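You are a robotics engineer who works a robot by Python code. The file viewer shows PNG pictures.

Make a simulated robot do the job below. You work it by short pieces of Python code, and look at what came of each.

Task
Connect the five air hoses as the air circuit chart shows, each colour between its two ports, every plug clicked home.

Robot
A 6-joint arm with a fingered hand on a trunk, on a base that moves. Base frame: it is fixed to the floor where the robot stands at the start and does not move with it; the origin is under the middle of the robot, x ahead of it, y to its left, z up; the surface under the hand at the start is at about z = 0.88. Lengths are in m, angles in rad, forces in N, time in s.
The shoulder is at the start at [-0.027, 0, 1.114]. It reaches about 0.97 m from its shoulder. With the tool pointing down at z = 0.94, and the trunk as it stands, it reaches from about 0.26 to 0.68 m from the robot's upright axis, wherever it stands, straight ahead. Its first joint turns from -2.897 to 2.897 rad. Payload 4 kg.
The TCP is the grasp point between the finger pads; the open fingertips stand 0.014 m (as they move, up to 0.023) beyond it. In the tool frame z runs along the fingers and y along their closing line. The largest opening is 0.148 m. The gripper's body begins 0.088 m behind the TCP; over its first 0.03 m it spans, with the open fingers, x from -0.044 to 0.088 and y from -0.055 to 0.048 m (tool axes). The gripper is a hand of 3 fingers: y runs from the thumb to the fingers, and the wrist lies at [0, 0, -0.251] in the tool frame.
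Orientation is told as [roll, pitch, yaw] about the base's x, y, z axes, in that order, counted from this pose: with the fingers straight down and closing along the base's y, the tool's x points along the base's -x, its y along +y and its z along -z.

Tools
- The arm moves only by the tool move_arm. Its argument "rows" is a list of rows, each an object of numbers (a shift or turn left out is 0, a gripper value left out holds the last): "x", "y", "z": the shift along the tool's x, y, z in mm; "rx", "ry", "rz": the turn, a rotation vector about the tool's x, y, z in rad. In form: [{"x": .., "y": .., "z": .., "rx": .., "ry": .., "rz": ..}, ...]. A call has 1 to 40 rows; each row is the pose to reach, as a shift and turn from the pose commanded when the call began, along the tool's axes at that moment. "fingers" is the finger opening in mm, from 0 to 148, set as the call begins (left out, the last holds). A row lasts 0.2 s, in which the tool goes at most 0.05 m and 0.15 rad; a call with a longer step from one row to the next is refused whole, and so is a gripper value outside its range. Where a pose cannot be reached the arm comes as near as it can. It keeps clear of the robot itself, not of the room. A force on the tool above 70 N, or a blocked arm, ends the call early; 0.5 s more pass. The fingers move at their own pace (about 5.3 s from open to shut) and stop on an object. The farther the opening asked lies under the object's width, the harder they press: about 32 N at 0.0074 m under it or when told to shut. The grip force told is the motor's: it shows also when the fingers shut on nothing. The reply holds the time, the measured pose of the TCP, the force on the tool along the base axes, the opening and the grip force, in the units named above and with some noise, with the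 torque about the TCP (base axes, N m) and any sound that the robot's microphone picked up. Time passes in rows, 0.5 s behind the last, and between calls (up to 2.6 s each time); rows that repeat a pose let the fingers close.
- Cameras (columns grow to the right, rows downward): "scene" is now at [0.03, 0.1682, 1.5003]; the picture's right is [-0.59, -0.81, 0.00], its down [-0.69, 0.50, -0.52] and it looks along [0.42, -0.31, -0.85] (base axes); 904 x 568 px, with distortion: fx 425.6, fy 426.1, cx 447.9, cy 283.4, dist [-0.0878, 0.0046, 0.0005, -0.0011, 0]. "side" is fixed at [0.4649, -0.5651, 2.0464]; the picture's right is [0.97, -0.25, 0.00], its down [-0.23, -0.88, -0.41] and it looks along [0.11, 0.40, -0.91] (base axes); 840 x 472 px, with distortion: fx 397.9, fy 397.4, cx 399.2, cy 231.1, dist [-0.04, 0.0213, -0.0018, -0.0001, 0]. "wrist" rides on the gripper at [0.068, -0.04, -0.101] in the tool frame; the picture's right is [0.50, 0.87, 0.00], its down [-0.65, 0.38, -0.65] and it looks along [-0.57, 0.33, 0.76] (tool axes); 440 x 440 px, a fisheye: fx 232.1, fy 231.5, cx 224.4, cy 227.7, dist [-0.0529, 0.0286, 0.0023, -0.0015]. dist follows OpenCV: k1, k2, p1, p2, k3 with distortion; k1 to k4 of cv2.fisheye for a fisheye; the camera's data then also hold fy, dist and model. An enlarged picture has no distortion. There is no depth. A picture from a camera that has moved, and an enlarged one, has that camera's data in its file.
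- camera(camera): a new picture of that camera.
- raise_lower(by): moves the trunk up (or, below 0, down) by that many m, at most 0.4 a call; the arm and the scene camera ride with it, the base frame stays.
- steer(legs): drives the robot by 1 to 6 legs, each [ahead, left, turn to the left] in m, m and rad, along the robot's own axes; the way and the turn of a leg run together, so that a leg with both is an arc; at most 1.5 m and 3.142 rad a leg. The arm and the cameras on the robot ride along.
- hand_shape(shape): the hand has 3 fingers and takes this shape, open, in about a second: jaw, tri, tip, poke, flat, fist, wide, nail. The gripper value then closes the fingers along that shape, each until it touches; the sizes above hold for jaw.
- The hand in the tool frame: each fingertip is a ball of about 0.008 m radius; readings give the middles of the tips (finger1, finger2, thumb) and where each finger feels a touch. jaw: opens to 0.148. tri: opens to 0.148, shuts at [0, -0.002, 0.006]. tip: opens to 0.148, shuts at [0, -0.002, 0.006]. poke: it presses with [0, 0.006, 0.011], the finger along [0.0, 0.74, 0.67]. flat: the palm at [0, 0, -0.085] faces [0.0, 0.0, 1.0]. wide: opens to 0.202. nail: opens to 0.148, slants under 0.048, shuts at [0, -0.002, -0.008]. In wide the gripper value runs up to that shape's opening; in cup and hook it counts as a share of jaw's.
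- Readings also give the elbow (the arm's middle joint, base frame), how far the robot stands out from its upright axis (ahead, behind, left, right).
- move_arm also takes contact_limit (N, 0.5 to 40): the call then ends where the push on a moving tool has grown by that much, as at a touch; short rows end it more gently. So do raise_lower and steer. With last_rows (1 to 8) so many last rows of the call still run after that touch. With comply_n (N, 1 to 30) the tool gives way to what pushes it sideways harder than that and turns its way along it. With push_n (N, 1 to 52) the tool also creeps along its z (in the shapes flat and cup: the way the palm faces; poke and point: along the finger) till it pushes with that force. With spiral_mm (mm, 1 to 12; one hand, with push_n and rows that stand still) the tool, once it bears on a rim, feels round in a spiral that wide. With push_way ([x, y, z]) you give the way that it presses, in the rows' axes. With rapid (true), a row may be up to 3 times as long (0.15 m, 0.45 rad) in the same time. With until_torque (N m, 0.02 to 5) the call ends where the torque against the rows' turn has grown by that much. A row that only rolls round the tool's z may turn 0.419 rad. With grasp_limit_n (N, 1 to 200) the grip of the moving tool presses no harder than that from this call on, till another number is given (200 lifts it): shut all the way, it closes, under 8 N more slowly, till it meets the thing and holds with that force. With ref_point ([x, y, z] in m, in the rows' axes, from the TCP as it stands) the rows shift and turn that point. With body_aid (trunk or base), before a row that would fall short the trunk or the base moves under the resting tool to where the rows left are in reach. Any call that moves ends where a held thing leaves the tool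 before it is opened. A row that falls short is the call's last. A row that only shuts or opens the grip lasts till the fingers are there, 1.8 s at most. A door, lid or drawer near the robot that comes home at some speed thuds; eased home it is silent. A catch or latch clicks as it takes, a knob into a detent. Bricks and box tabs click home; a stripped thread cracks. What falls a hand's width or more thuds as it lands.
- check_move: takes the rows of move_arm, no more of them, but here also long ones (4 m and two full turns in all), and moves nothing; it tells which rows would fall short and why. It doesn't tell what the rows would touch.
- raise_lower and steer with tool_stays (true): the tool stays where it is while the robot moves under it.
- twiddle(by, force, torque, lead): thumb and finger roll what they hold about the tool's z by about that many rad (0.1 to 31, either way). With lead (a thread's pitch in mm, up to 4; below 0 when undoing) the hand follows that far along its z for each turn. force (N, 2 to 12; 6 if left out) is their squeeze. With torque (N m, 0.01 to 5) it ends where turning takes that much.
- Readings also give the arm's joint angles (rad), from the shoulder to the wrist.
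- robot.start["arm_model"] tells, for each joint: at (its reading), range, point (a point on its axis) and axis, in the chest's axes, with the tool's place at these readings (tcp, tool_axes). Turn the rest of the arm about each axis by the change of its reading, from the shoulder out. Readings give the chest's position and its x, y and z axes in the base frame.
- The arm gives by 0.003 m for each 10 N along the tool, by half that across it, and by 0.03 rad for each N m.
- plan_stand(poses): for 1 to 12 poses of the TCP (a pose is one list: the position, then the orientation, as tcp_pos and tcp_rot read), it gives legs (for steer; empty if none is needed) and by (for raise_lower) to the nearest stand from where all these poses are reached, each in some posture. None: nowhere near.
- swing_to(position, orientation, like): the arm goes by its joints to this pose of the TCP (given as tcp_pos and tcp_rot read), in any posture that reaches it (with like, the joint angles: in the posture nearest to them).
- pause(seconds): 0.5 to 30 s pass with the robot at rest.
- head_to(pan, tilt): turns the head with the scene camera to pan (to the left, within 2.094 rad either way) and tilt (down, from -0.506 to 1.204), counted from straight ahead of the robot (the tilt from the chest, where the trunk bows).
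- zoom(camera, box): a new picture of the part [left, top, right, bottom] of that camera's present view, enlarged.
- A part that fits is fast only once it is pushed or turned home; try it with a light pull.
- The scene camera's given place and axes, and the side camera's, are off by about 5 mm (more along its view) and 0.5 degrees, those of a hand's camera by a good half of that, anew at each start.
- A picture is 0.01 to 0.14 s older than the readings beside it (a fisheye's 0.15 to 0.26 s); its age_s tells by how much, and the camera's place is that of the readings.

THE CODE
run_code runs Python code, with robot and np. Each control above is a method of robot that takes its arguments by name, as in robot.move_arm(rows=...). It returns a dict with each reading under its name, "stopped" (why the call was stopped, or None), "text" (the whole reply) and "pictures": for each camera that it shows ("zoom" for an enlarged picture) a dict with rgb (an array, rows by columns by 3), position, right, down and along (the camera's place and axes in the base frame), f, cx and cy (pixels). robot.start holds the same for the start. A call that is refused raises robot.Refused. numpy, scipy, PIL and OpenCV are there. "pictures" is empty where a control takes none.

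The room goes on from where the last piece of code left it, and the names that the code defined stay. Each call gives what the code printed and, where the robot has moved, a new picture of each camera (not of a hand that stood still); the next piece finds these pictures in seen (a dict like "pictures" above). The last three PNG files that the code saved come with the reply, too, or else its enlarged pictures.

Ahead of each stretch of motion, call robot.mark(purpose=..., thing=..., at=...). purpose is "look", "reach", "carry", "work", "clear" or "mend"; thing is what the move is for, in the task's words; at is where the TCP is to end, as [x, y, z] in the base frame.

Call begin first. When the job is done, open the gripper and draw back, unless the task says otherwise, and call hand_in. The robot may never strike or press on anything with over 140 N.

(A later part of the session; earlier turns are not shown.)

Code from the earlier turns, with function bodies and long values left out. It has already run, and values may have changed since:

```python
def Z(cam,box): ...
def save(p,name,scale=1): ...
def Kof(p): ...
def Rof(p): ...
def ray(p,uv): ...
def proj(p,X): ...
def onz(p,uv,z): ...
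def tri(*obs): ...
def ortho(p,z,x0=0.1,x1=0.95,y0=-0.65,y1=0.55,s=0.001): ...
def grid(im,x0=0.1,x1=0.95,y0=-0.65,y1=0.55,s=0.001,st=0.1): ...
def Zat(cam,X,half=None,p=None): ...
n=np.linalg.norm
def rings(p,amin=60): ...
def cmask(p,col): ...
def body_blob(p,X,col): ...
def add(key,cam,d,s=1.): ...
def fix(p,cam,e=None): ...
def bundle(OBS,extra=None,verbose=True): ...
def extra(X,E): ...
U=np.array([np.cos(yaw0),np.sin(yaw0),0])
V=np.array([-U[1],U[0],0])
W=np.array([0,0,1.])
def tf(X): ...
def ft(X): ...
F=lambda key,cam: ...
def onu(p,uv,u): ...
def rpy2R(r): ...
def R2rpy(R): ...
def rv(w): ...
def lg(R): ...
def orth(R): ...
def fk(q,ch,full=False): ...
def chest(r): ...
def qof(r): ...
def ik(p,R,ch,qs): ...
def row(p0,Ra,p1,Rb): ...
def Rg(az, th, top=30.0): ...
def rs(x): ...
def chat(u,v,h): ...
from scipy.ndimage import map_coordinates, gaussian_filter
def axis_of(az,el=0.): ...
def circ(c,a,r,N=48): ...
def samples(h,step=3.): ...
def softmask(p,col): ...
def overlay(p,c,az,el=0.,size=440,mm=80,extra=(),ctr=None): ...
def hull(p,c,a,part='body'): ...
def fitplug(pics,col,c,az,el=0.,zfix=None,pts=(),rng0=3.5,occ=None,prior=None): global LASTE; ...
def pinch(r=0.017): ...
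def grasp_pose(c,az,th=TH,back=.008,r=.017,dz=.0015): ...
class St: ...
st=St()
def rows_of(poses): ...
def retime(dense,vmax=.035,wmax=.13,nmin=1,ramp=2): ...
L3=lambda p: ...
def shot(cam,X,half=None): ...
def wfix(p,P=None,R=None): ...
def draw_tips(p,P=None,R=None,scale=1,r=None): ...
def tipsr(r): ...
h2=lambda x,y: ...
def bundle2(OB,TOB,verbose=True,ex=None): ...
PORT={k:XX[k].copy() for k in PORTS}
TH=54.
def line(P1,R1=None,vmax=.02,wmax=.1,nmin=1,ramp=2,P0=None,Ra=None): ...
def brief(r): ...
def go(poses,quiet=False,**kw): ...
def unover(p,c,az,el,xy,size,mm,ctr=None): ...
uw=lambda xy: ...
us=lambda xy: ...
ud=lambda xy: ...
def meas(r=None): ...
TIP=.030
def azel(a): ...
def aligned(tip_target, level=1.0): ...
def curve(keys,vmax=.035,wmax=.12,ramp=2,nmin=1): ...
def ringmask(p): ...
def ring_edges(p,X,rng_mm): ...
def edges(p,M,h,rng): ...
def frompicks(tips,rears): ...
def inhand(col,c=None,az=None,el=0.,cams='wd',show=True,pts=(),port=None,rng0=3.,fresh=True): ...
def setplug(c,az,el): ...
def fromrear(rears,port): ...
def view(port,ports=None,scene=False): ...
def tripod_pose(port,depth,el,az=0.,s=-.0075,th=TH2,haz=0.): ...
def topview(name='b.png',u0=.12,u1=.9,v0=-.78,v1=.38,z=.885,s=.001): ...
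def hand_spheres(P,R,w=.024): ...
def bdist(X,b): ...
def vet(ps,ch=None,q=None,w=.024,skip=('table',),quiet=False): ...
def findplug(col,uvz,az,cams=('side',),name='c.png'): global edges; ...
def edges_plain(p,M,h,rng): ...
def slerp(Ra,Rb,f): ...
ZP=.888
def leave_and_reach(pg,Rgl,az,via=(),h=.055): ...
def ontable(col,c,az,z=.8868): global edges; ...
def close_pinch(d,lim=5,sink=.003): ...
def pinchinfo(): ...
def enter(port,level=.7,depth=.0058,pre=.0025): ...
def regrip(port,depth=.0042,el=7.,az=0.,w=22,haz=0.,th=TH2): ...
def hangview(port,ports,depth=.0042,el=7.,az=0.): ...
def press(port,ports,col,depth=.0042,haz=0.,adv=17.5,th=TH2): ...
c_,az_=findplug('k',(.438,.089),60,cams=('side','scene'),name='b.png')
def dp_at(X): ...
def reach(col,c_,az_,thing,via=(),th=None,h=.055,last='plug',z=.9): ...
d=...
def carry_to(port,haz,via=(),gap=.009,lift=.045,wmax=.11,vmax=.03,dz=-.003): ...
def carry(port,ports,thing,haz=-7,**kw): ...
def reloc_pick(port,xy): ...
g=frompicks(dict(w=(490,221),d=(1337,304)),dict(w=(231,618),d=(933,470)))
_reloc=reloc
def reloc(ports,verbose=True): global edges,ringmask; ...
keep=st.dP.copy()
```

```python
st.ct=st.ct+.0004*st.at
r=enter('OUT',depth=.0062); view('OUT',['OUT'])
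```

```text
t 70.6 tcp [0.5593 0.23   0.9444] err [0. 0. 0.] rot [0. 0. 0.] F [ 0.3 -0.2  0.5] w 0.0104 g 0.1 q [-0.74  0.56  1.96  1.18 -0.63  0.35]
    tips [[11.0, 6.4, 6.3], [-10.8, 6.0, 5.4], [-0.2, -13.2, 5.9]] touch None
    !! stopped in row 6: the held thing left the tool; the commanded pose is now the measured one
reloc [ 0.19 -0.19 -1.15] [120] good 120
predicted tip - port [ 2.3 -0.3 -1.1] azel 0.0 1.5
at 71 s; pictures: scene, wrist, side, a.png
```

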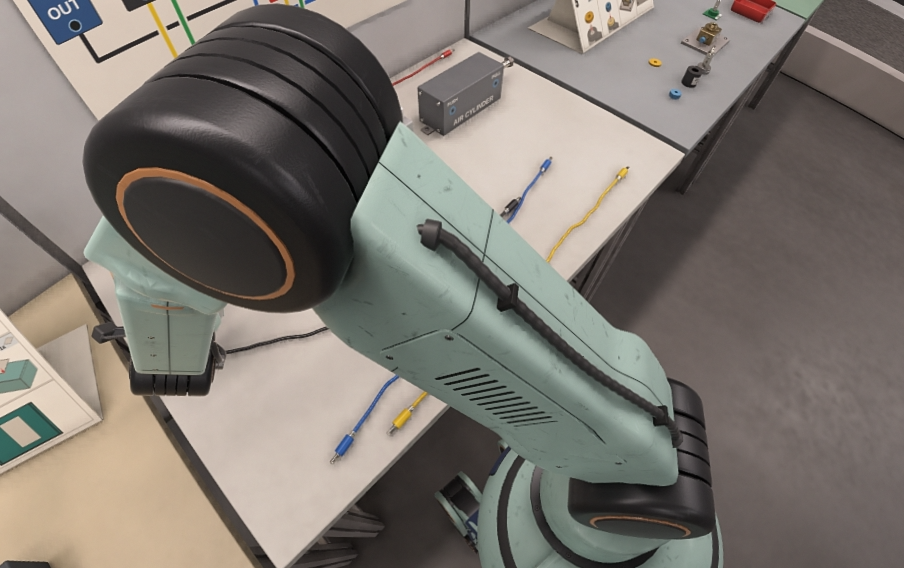

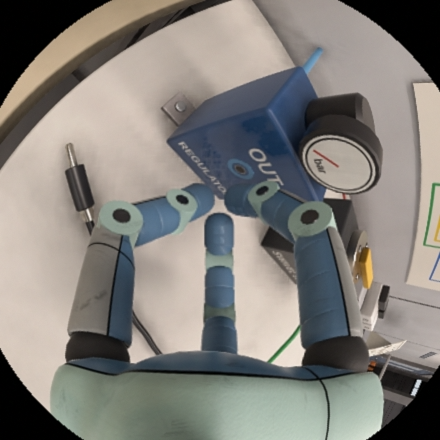

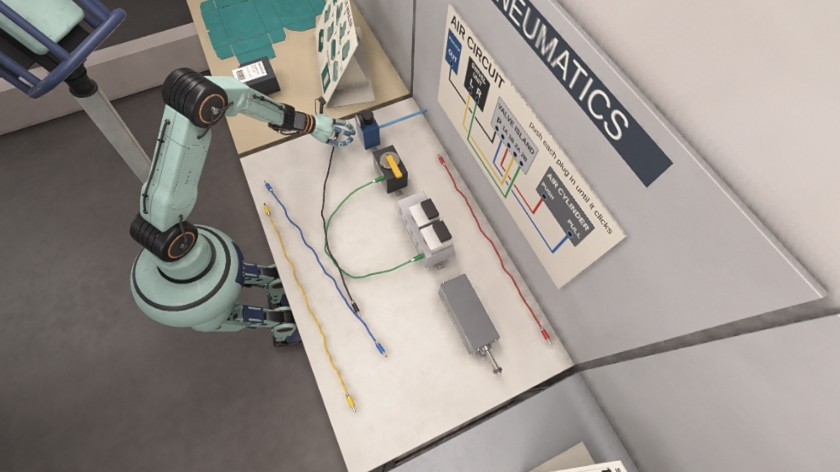

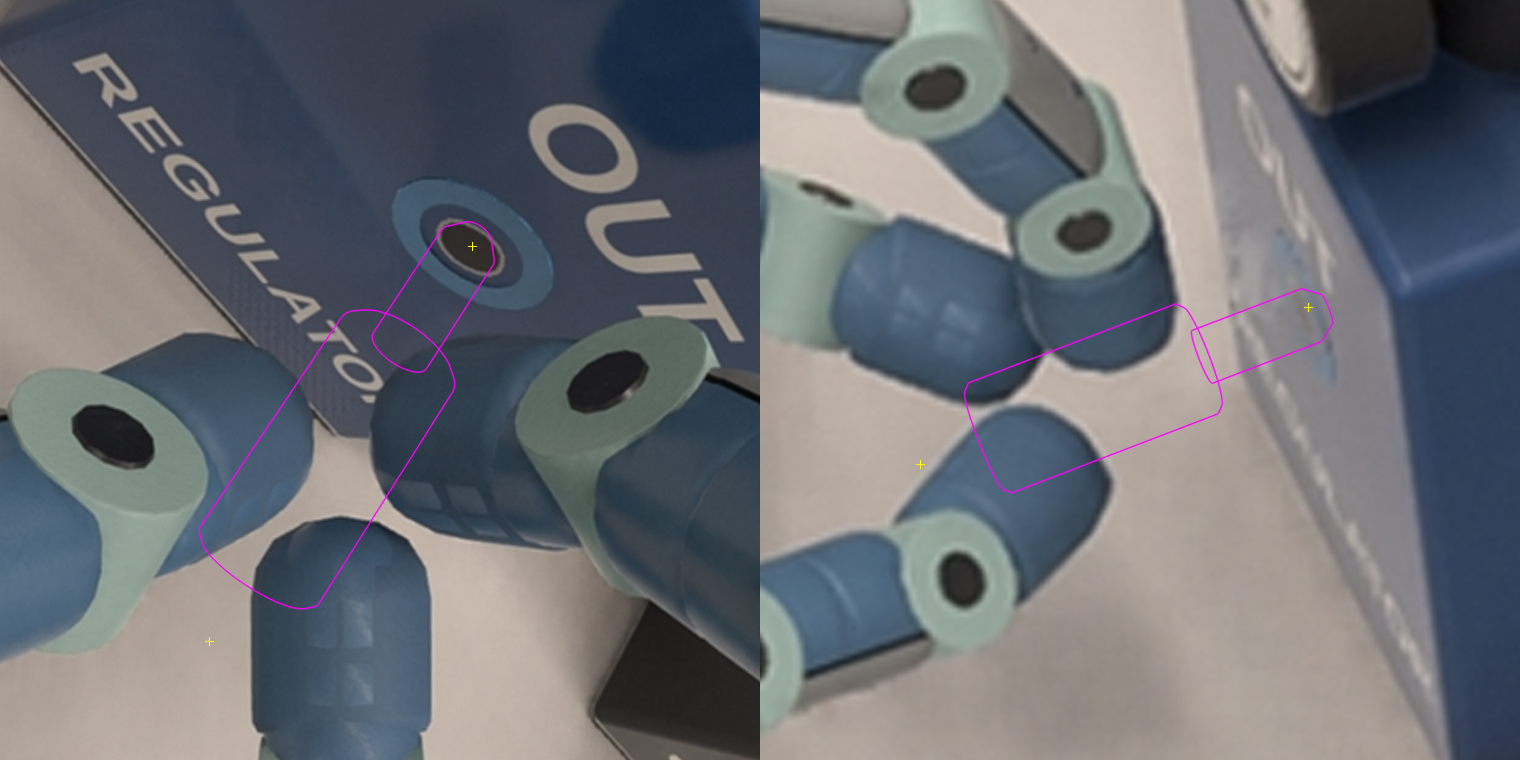

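```python
wz=fix(wfix(Z('wrist',[30,130,140,240]),st.P+st.dP),'wrist'); wf=fix(wfix(seen['wrist'],st.P+st.dP),'wrist')
A_=onz(wf,(69,144),ZP); B_=onz(wf,(79,186),ZP); print(tf(A_),tf(B_),azel((A_-B_)/n(A_-B_)))
c_,az_,el,ne,md=fitplug([wz],'k',B_,azel((A_-B_)/n(A_-B_))[0],zfix=ZP); print(tf(c_),az_,ne,md)
save(np.hstack([overlay(wz,c_,az_,size=600,mm=120),overlay(fix(shot('side',c_),'side'),c_,az_,size=600,mm=120)]),'a.png'); topview()
```

```text
[0.5451 0.3169 0.888 ] [0.5296 0.2936 0.888 ] (np.float64(56.30171884031345), np.float64(0.0))
[0.5288 0.2925 0.888 ] 56.95237921623357 [102] 0.07706432411447872
at 71 s; pictures: a.png, b.png
```

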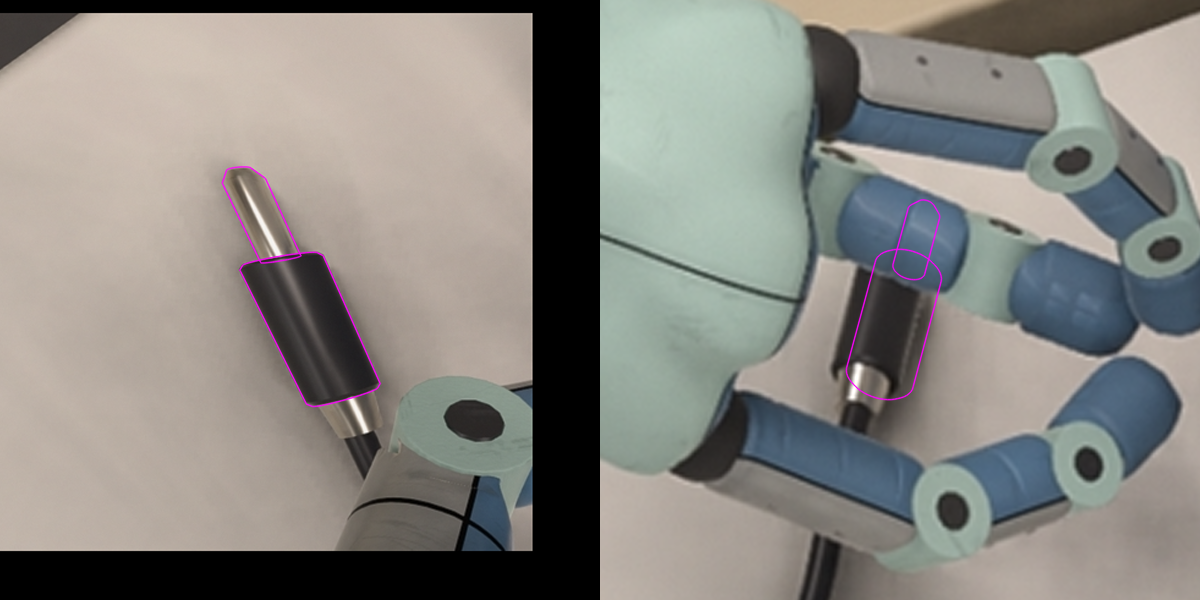

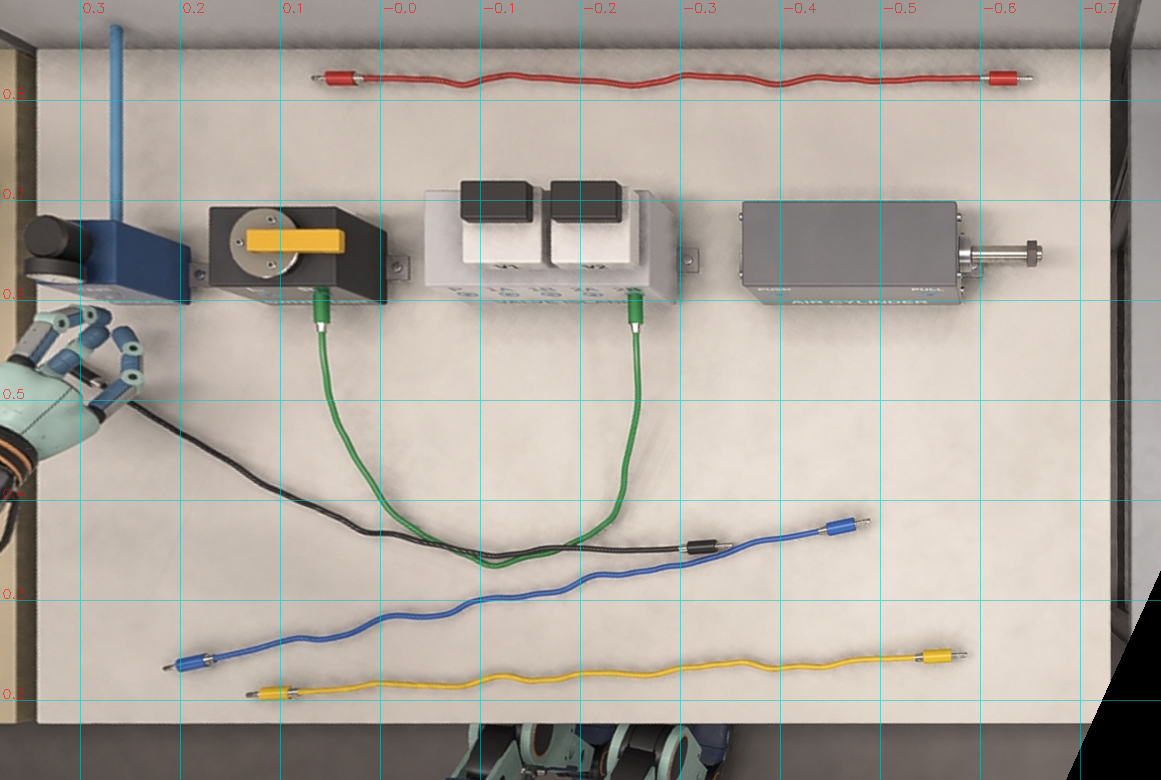

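```python
DPL=st.dP.copy()   # offset of the commanded pose after the stop
st.P=st.P+st.dP-ft([.0005,.0008,.0002]); st.dP=ft([.0005,.0008,.0002])
pg,Rgl=grasp_pose(c_-st.dP,az_,TH,back=.008); pg[2]=.9
ps=curve([(ft([.535,.255,.94]),Rg(28,TH)),(pg+.012*W,slerp(Rgl,st.R,.05)),(pg,Rgl)],vmax=.02,ramp=2); e=vet(ps)
if e[0]<1e-3 and e[1]<.45:
    robot.mark(purpose='mend',thing='black hose, left plug: pick it up again',at=L3(pg))
    r=go(ps,fingers=24); c,az,d=ontable('k',c_-st.dP,az_)
```

```text
rows 12 ik err 0.0000 max dq 0.24 qmin [-0.73  0.5   1.98 -1.02 -0.66  0.39] qmax [-0.41  0.65  2.14  1.1  -0.55  1.41] {'reg': (12, 'f1tip', 0), 'gauge': (13, 'f1dip', 0), 'table': (11, 'f2pip', 11)}
t 73.4 tcp [0.523 0.286 0.902] err [-1.   0.9  2. ] rot [-0.002  0.001  0.001] F [ 0.8 -0.   0.6] w 0.0247 g 0.1 q [-0.41  0.64  1.98 -1.03 -0.65  1.41]
    tips [[17.4, 10.1, 5.8], [-17.4, 9.9, 5.7], [0.5, -19.3, 5.3]] touch None
on table [0.5238 0.2918 0.8868] 58.6 [45] 0.06 hand should go: along -2.4 left 3.9
at 73 s; pictures: scene, wrist, side, c.png
```

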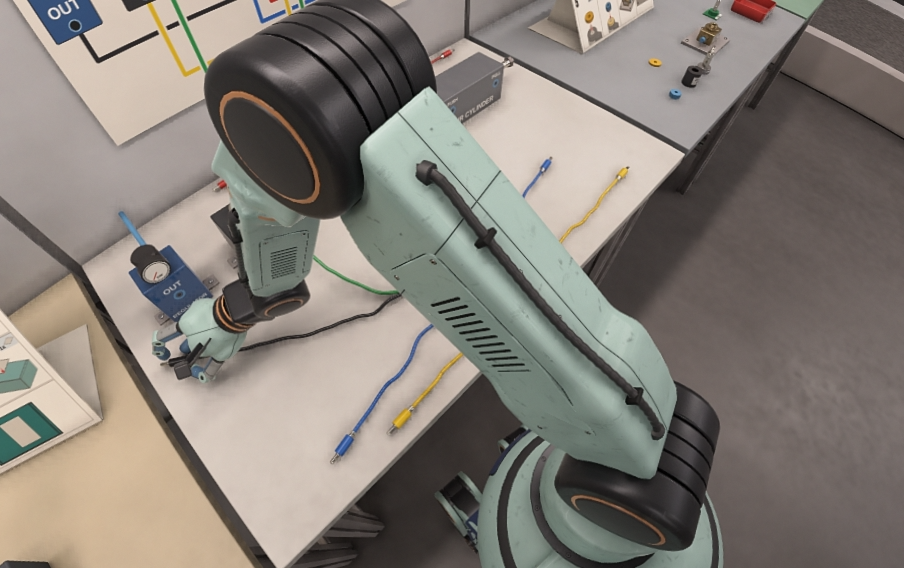

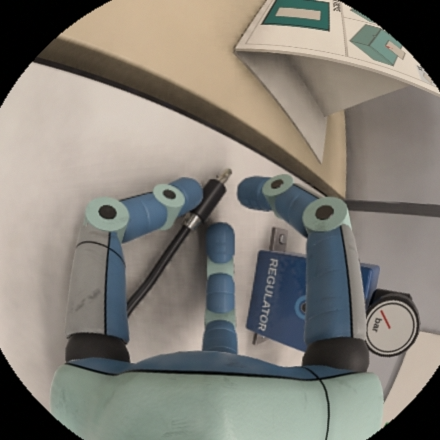

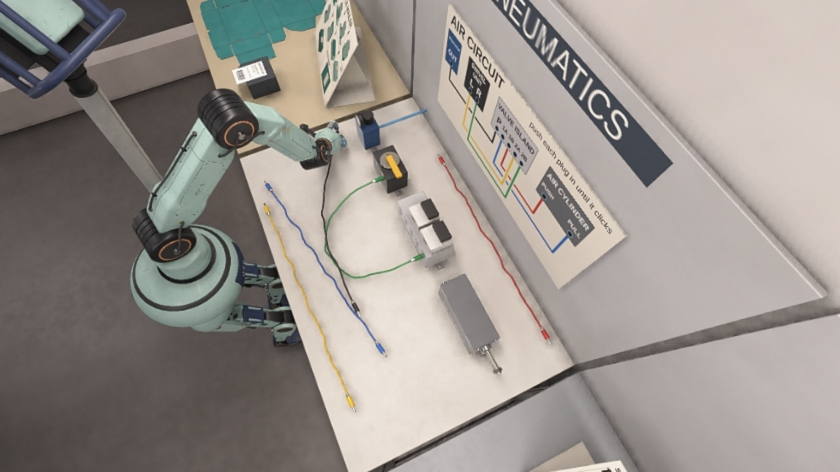

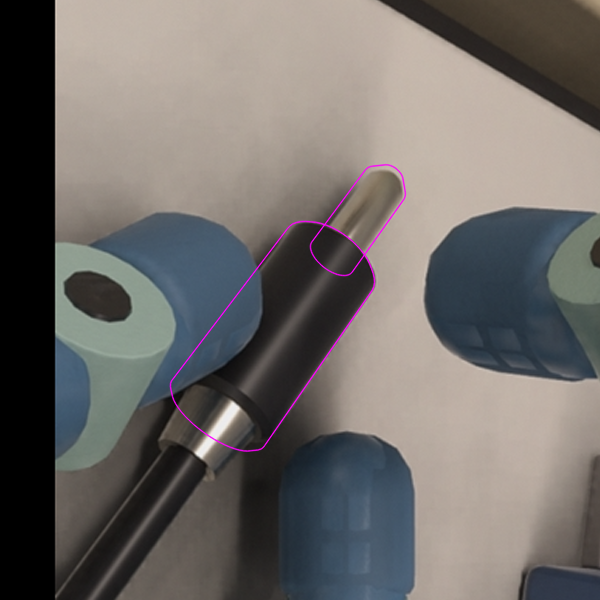

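```python
a_=axis_of(az_); d=-.001*a_+.0025*np.cross(W,a_); P_=st.P.copy()
r=go([(P_+d-.0008*W,st.R),(P_+d-.002*W,st.R)],contact_limit=2.5)
c,az,d=ontable('k',c,az,z=st.P[2]-.0128)
```

```text
t 74.2 tcp [0.5201 0.2867 0.8997] err [-1.3  1.1  1.7] rot [-0.    -0.001  0.   ] F [0.1 0.5 2.5] w 0.0248 g 0.1 q [-0.42  0.64  1.99 -1.02 -0.66  1.4 ]
    tips [[17.4, 10.1, 5.8], [-17.4, 9.9, 5.7], [-0.5, -19.3, 4.4]] touch [None, None, [-0.0048, -0.0207, 0.0152]]
on table [0.5281 0.2931 0.8852] 58.2 [46] 0.03 hand should go: along 2.1 left -1.6
at 74 s; pictures: scene, wrist, side, c.png
```

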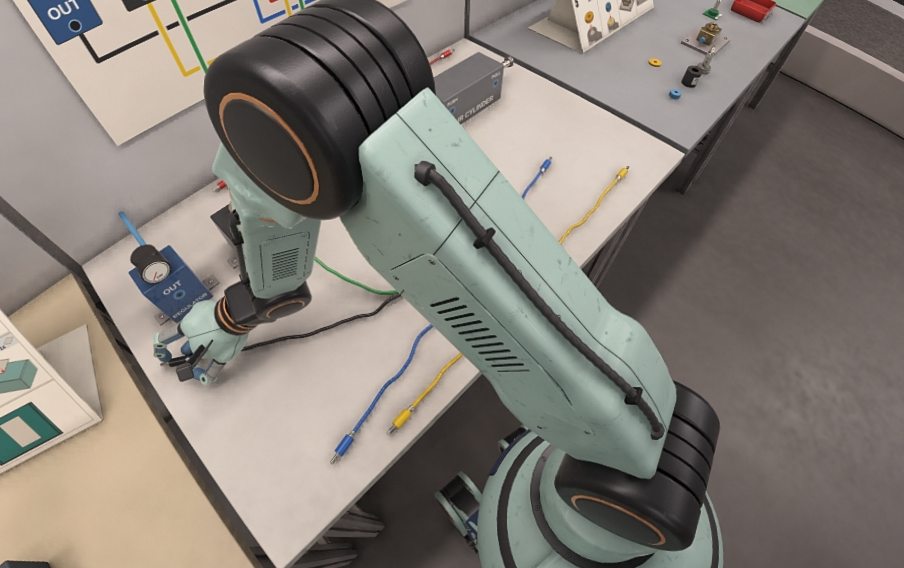

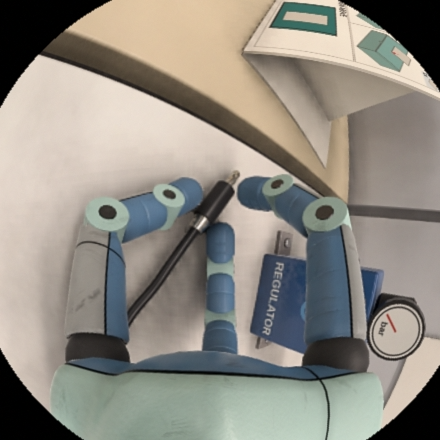

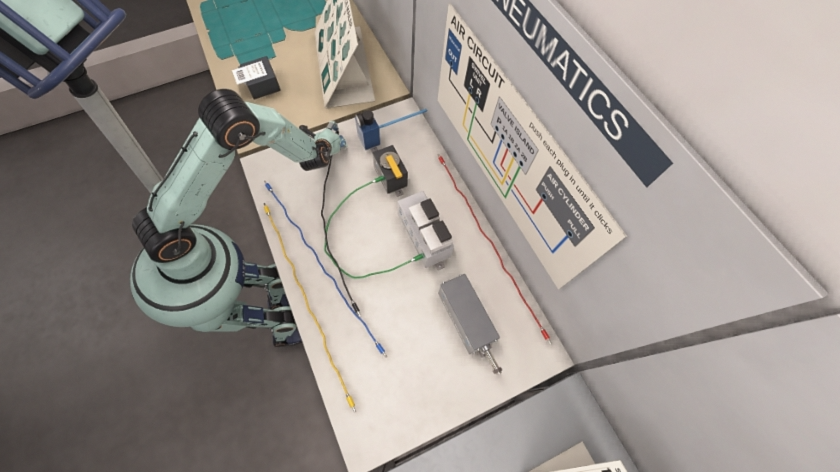

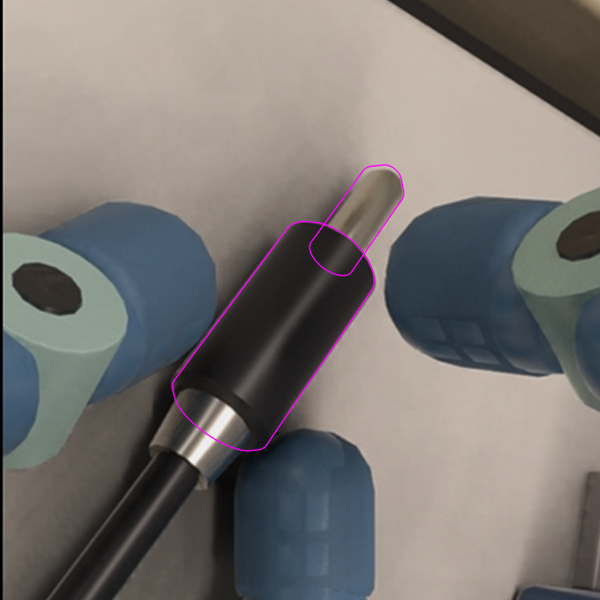

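```python
def close_pinch(d,lim=3.3,sink=.003):
    P_=st.P.copy()
    r=go([(P_+d*min(1,(i+1)/2)-sink*f*W,st.R) for i,f in enumerate([.2,.5,.8,1,1])],fingers=12,grasp_limit_n=lim)
    t=r.get('touch'); tp=np.array(r['fingertips'])
    ok=bool(t and t[1] and t[2] and n(tp[1]-tp[2])>.0225)
    print('pinch dist %.1f'%(n(tp[1]-tp[2])*1e3),'ok',ok)
    a=axis_of(azel(st.R[:,2])[0]); st.at=st.R.T@a; st.ct=(tp[1]+tp[2])/2+.007*st.at-.0025*st.R.T@W
    return ok
st.P=st.P+ft([-.0003,.0003,.0012])
if close_pinch(d*.6,sink=.002):
    R1=Rg(-8,TH); P1=PORT['OUT']-.009*U-.003*W-R1@st.ct-TIP*U-dp_at(PORT['OUT'])
    ps=curve([(st.P+.03*W-.003*U,slerp(st.R,R1,.1)),(P1-.018*U+.002*W+.006*V,slerp(R1,st.R,.1)),(P1,R1)],wmax=.11,vmax=.03,ramp=3); e=vet(ps,w=.012)
    if e[0]<1e-3 and e[1]<.45:
        robot.mark(purpose='carry',thing='black hose, left plug to regulator OUT',at=L3(P1))
        r=go(ps); st.at=st.R.T@axis_of(0,6); view('OUT',['OUT'])
```

```text
t 75.8 tcp [0.5233 0.2872 0.8986] err [0.8 0.7 1.4] rot [0.001 0.001 0.002] F [-1.7  0.8  2.1] w 0.0151 g 2.7 q [-0.42  0.65  1.98 -1.02 -0.66  1.4 ]
    tips [[10.6, 6.0, 3.6], [-13.5, 8.8, 4.9], [0.4, -13.4, 5.6]] touch [None, [-0.011, 0.0029, 0.0057], [-0.0038, -0.0117, 0.0106]]
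pinch dist 26.2 ok True
rows 14 ik err 0.0000 max dq 0.22 qmin [-0.77  0.5   2.   -0.98 -0.73  0.47] qmax [-0.43  0.63  2.17  1.1  -0.57  1.39] {'reg': (24, 'f1tip', 13), 'gauge': (26, 'f1dip', 13), 'table': (15, 'f2pip', 0)}
t 79.0 tcp [0.5497 0.2305 0.9419] err [-0.1  1.4 -0.6] rot [-0.001  0.     0.001] F [-0.2 -0.4 -1. ] w 0.0145 g 3.3 q [-0.76  0.57  2.    1.1  -0.73  0.47]
    tips [[8.4, 5.4, 3.1], [-11.2, 7.5, 4.9], [-0.4, -14.6, 4.7]] touch [None, [-0.0102, 0.0022, 0.0061], [-0.0045, -0.0106, 0.0061]]
reloc [ 0.08  1.37 -0.4 ] [103] good 97
predicted tip - port [-9.1 -0.  -1.1] azel 0.0 6.0
at 79 s; pictures: scene, wrist, side, a.png
```

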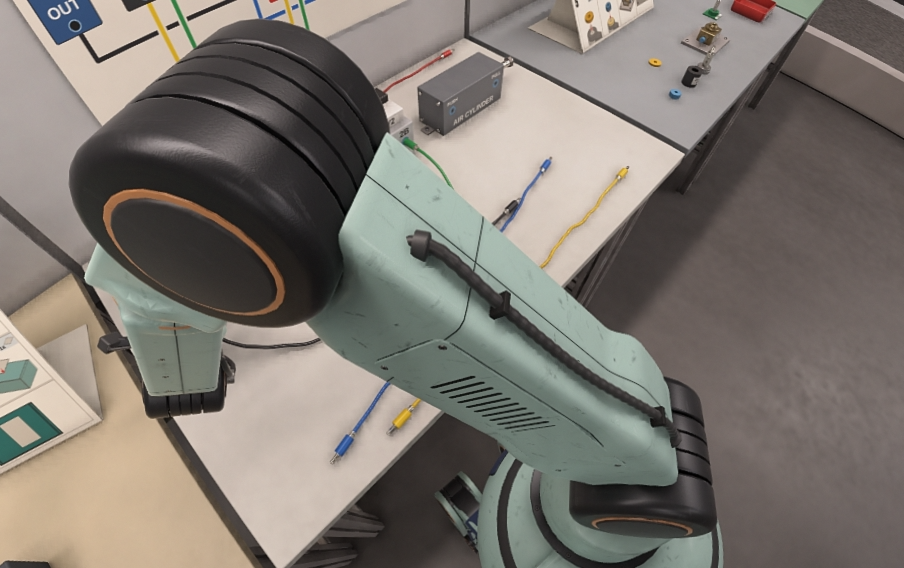

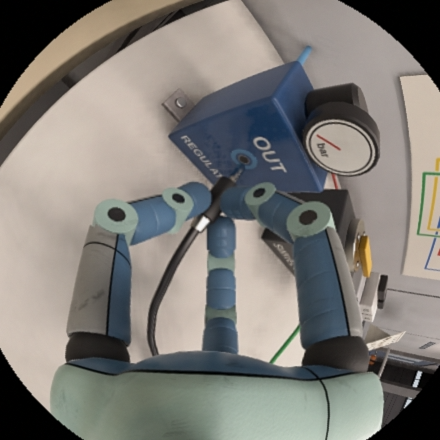

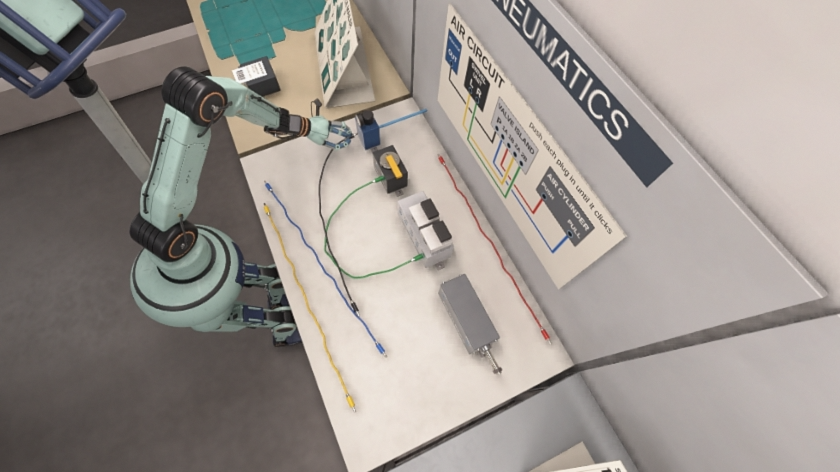

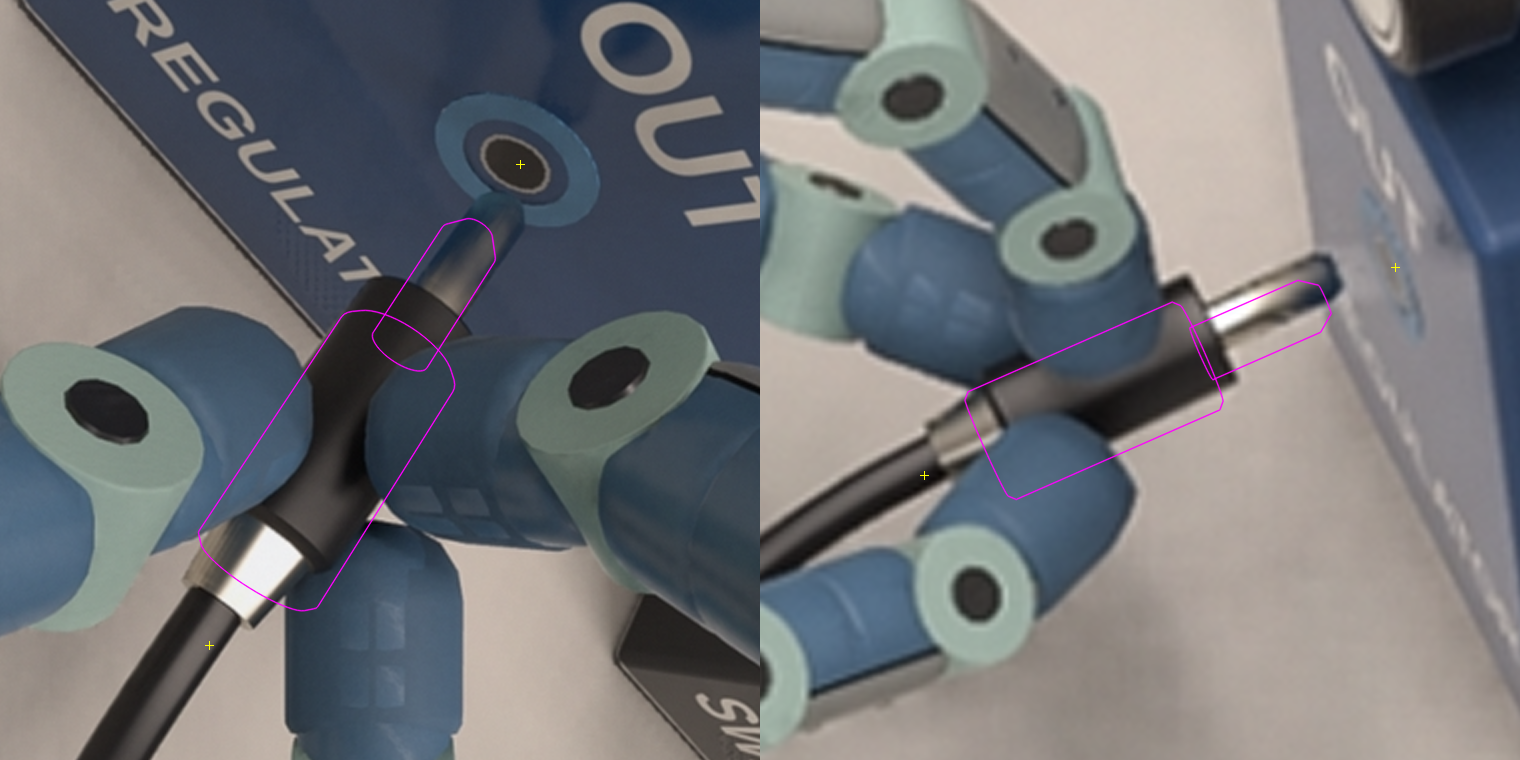

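```python
reloc_pick('OUT',(516,162.5))
g=frompicks(dict(w=(506,200),d=(1339,274)),dict(w=(219,598),d=(940,456))); setplug(*g); pinchinfo()
P1,R1=aligned(PORT['OUT']-.002*U,level=.7); P1=P1-st.dP
robot.mark(purpose='work',thing='set the black plug into port OUT',at=L3(P1+.008*U))
r=go(line(P1,R1,vmax=.005,wmax=.07,ramp=1)); view('OUT',['OUT'])
```

```text
dP [ 0.13  1.03 -0.09]
picks: len 51.5 [0.36 0.36] [0.75 0.75] azel [-1.2  9. ] tip [0.5892 0.2286 0.9373]
pinch back 9.5, off (v,z) 0.8 2.9
t 80.2 tcp [0.555  0.2304 0.9441] err [-0.   2.5 -0.5] rot [ 0.003 -0.004  0.001] F [ 0.8 -0.3 -0.3] w 0.0145 g 3.2 q [-0.73  0.55  1.95  1.25 -0.59  0.27]
    tips [[8.4, 5.4, 3.1], [-11.2, 7.5, 4.9], [-0.4, -14.6, 4.7]] touch [None, [-0.0094, 0.0023, 0.005], [-0.0027, -0.01, 0.0073]]
reloc [ 0.85  1.82 -1.03] [111] good 104
predicted tip - port [-1.3  0.8 -0.9] azel -0.0 2.7
at 81 s; pictures: scene, wrist, side, a.png
```

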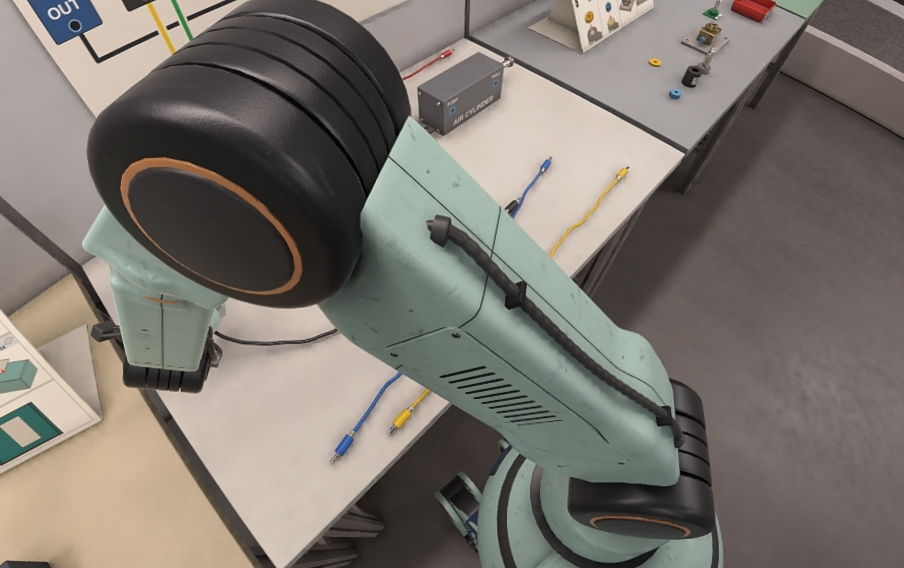

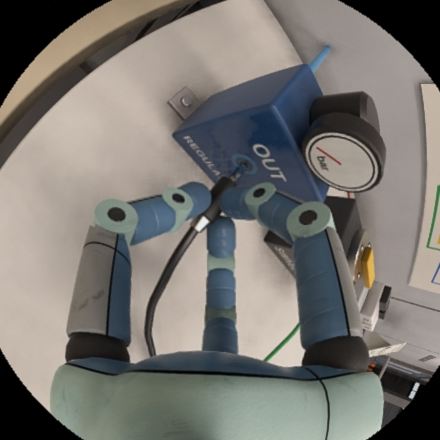

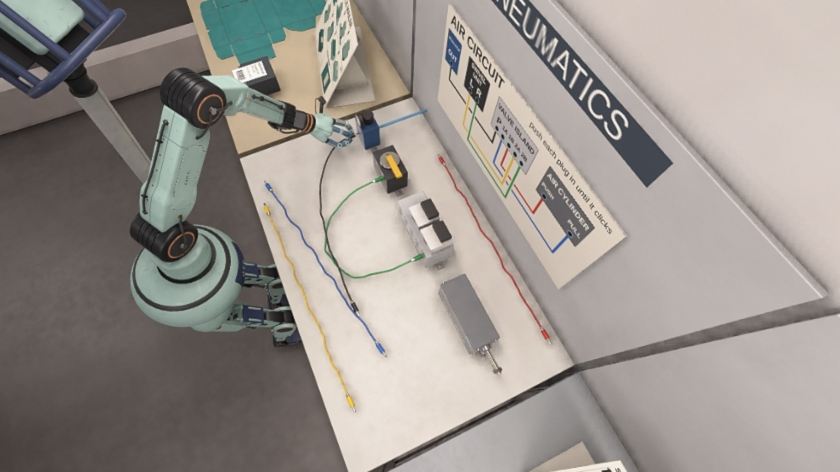

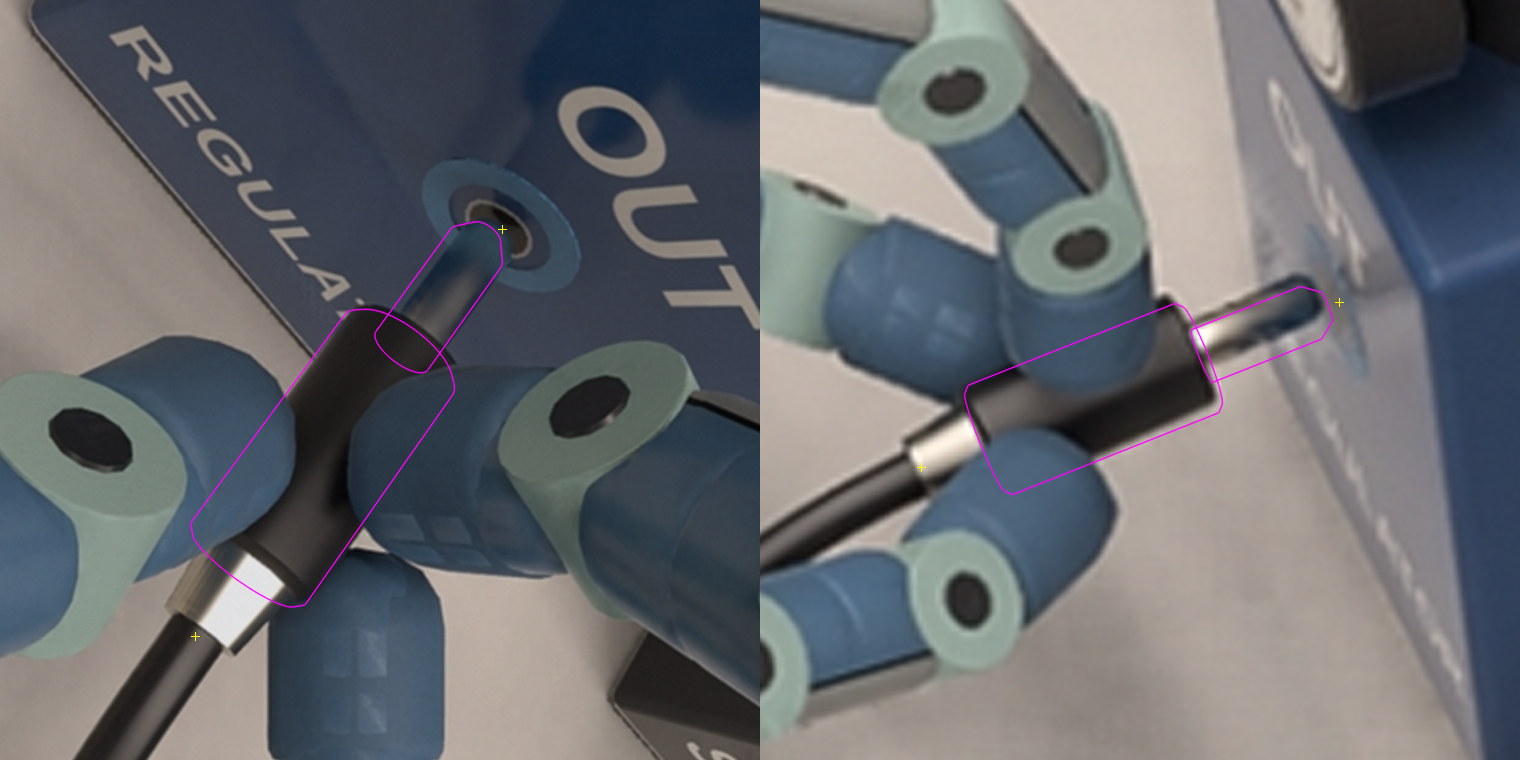

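```python
reloc_pick('OUT',(499.5,228))
g=frompicks(dict(w=(490,231),d=(1322,294)),dict(w=(202,625),d=(919,466))); setplug(*g); print((tf(g[0]+TIP*axis_of(*g[1:])-PORT['OUT'])*1e3).round(1))
def slide_in(port,depth=.0062,lim=3):
    tip=st.P+st.dP+st.R@(st.ct+TIP*st.at); e=PORT[port]-tip; du=e@U; lat=e-du*U; P_=st.P+lat; N=int(np.ceil((du+depth)/.0016))
    return go([(P_,st.R)]+[(P_+(du+depth)*(i+1)/N*U,st.R) for i in range(N)],contact_limit=lim)
r=slide_in('OUT'); view('OUT',['OUT'])
```

```text
dP [ 0.89  1.57 -0.84]
picks: len 51.3 [0.11 0.11] [0.74 0.74] azel [0.5 4.1] tip [0.5941 0.2295 0.9359]
[-1.6  1.3  0.7]
t 84.3 tcp [0.5618 0.2268 0.9454] err [-1.1  0.3  1.5] rot [-0.003  0.001  0.001] F [-1.2 -0.1 -0.2] w 0.0145 g 2.9 q [-0.72  0.55  1.93  1.27 -0.58  0.23]
    tips [[8.4, 5.4, 3.1], [-13.6, 7.1, 6.2], [-0.4, -14.6, 4.7]] touch [None, [-0.0114, 0.0018, 0.0064], [-0.0021, -0.0091, 0.0068]]
reloc [-1.3   0.7  -1.16] [110] good 106
predicted tip - port [ 4.  -0.9 -0.3] azel 0.5 4.1
at 84 s; pictures: scene, wrist, side, a.png
```

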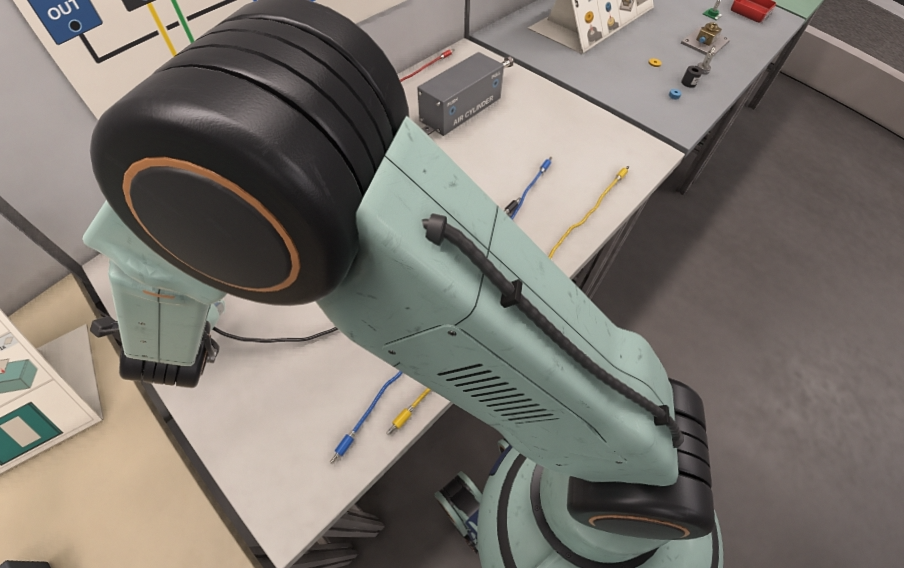

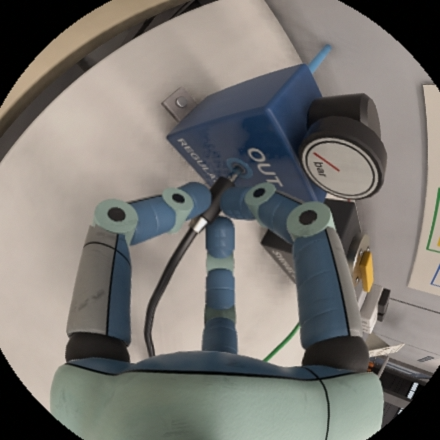

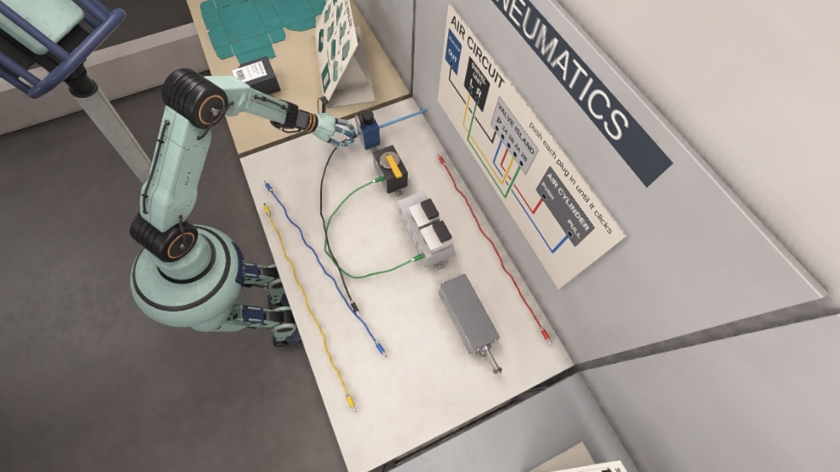

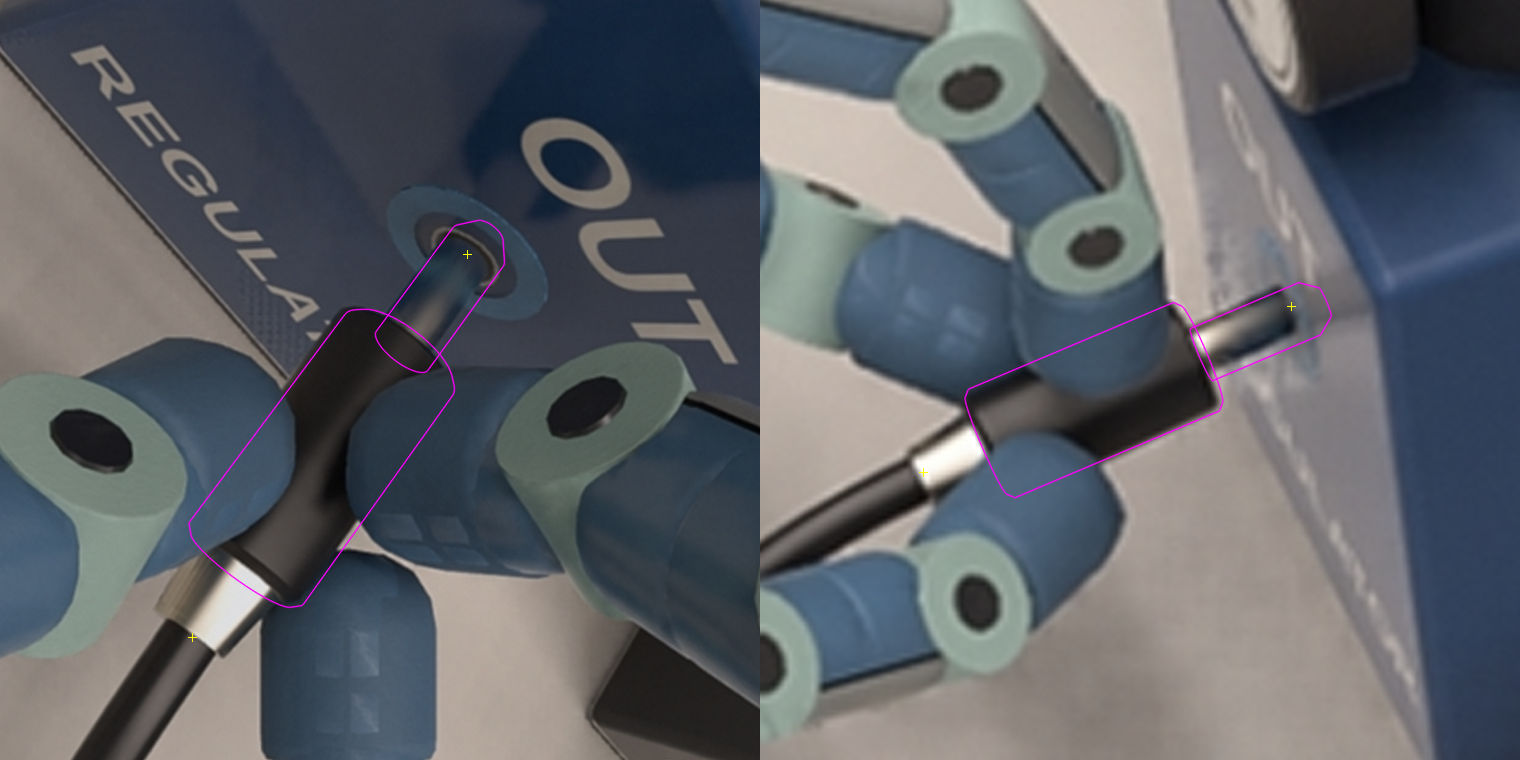

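```python
st.dP=ft([-.0004,.0011,-.0008])
r=regrip('OUT',depth=.0038,el=8,az=3); hangview('OUT',['OUT'],depth=.0038,el=8,az=3)
```

```text
t 86.8 tcp [0.5575 0.2268 0.934 ] err [0.8 0.3 0. ] rot [0.003 0.003 0.005] F [ 0.9 -0.5  0.6] w 0.0229 g 0.0 q [-0.72  0.71  2.11  0.61 -1.13  0.84]
    tips [[16.6, 9.6, 5.9], [-17.3, 9.4, 6.2], [0.1, -18.7, 5.3]] touch None
reloc [-0.09  1.56  0.13] [72] good 67
predicted tip - port [3.8 0.2 0.5] azel 3.0 8.0
at 87 s; pictures: scene, wrist, side, a.png
```

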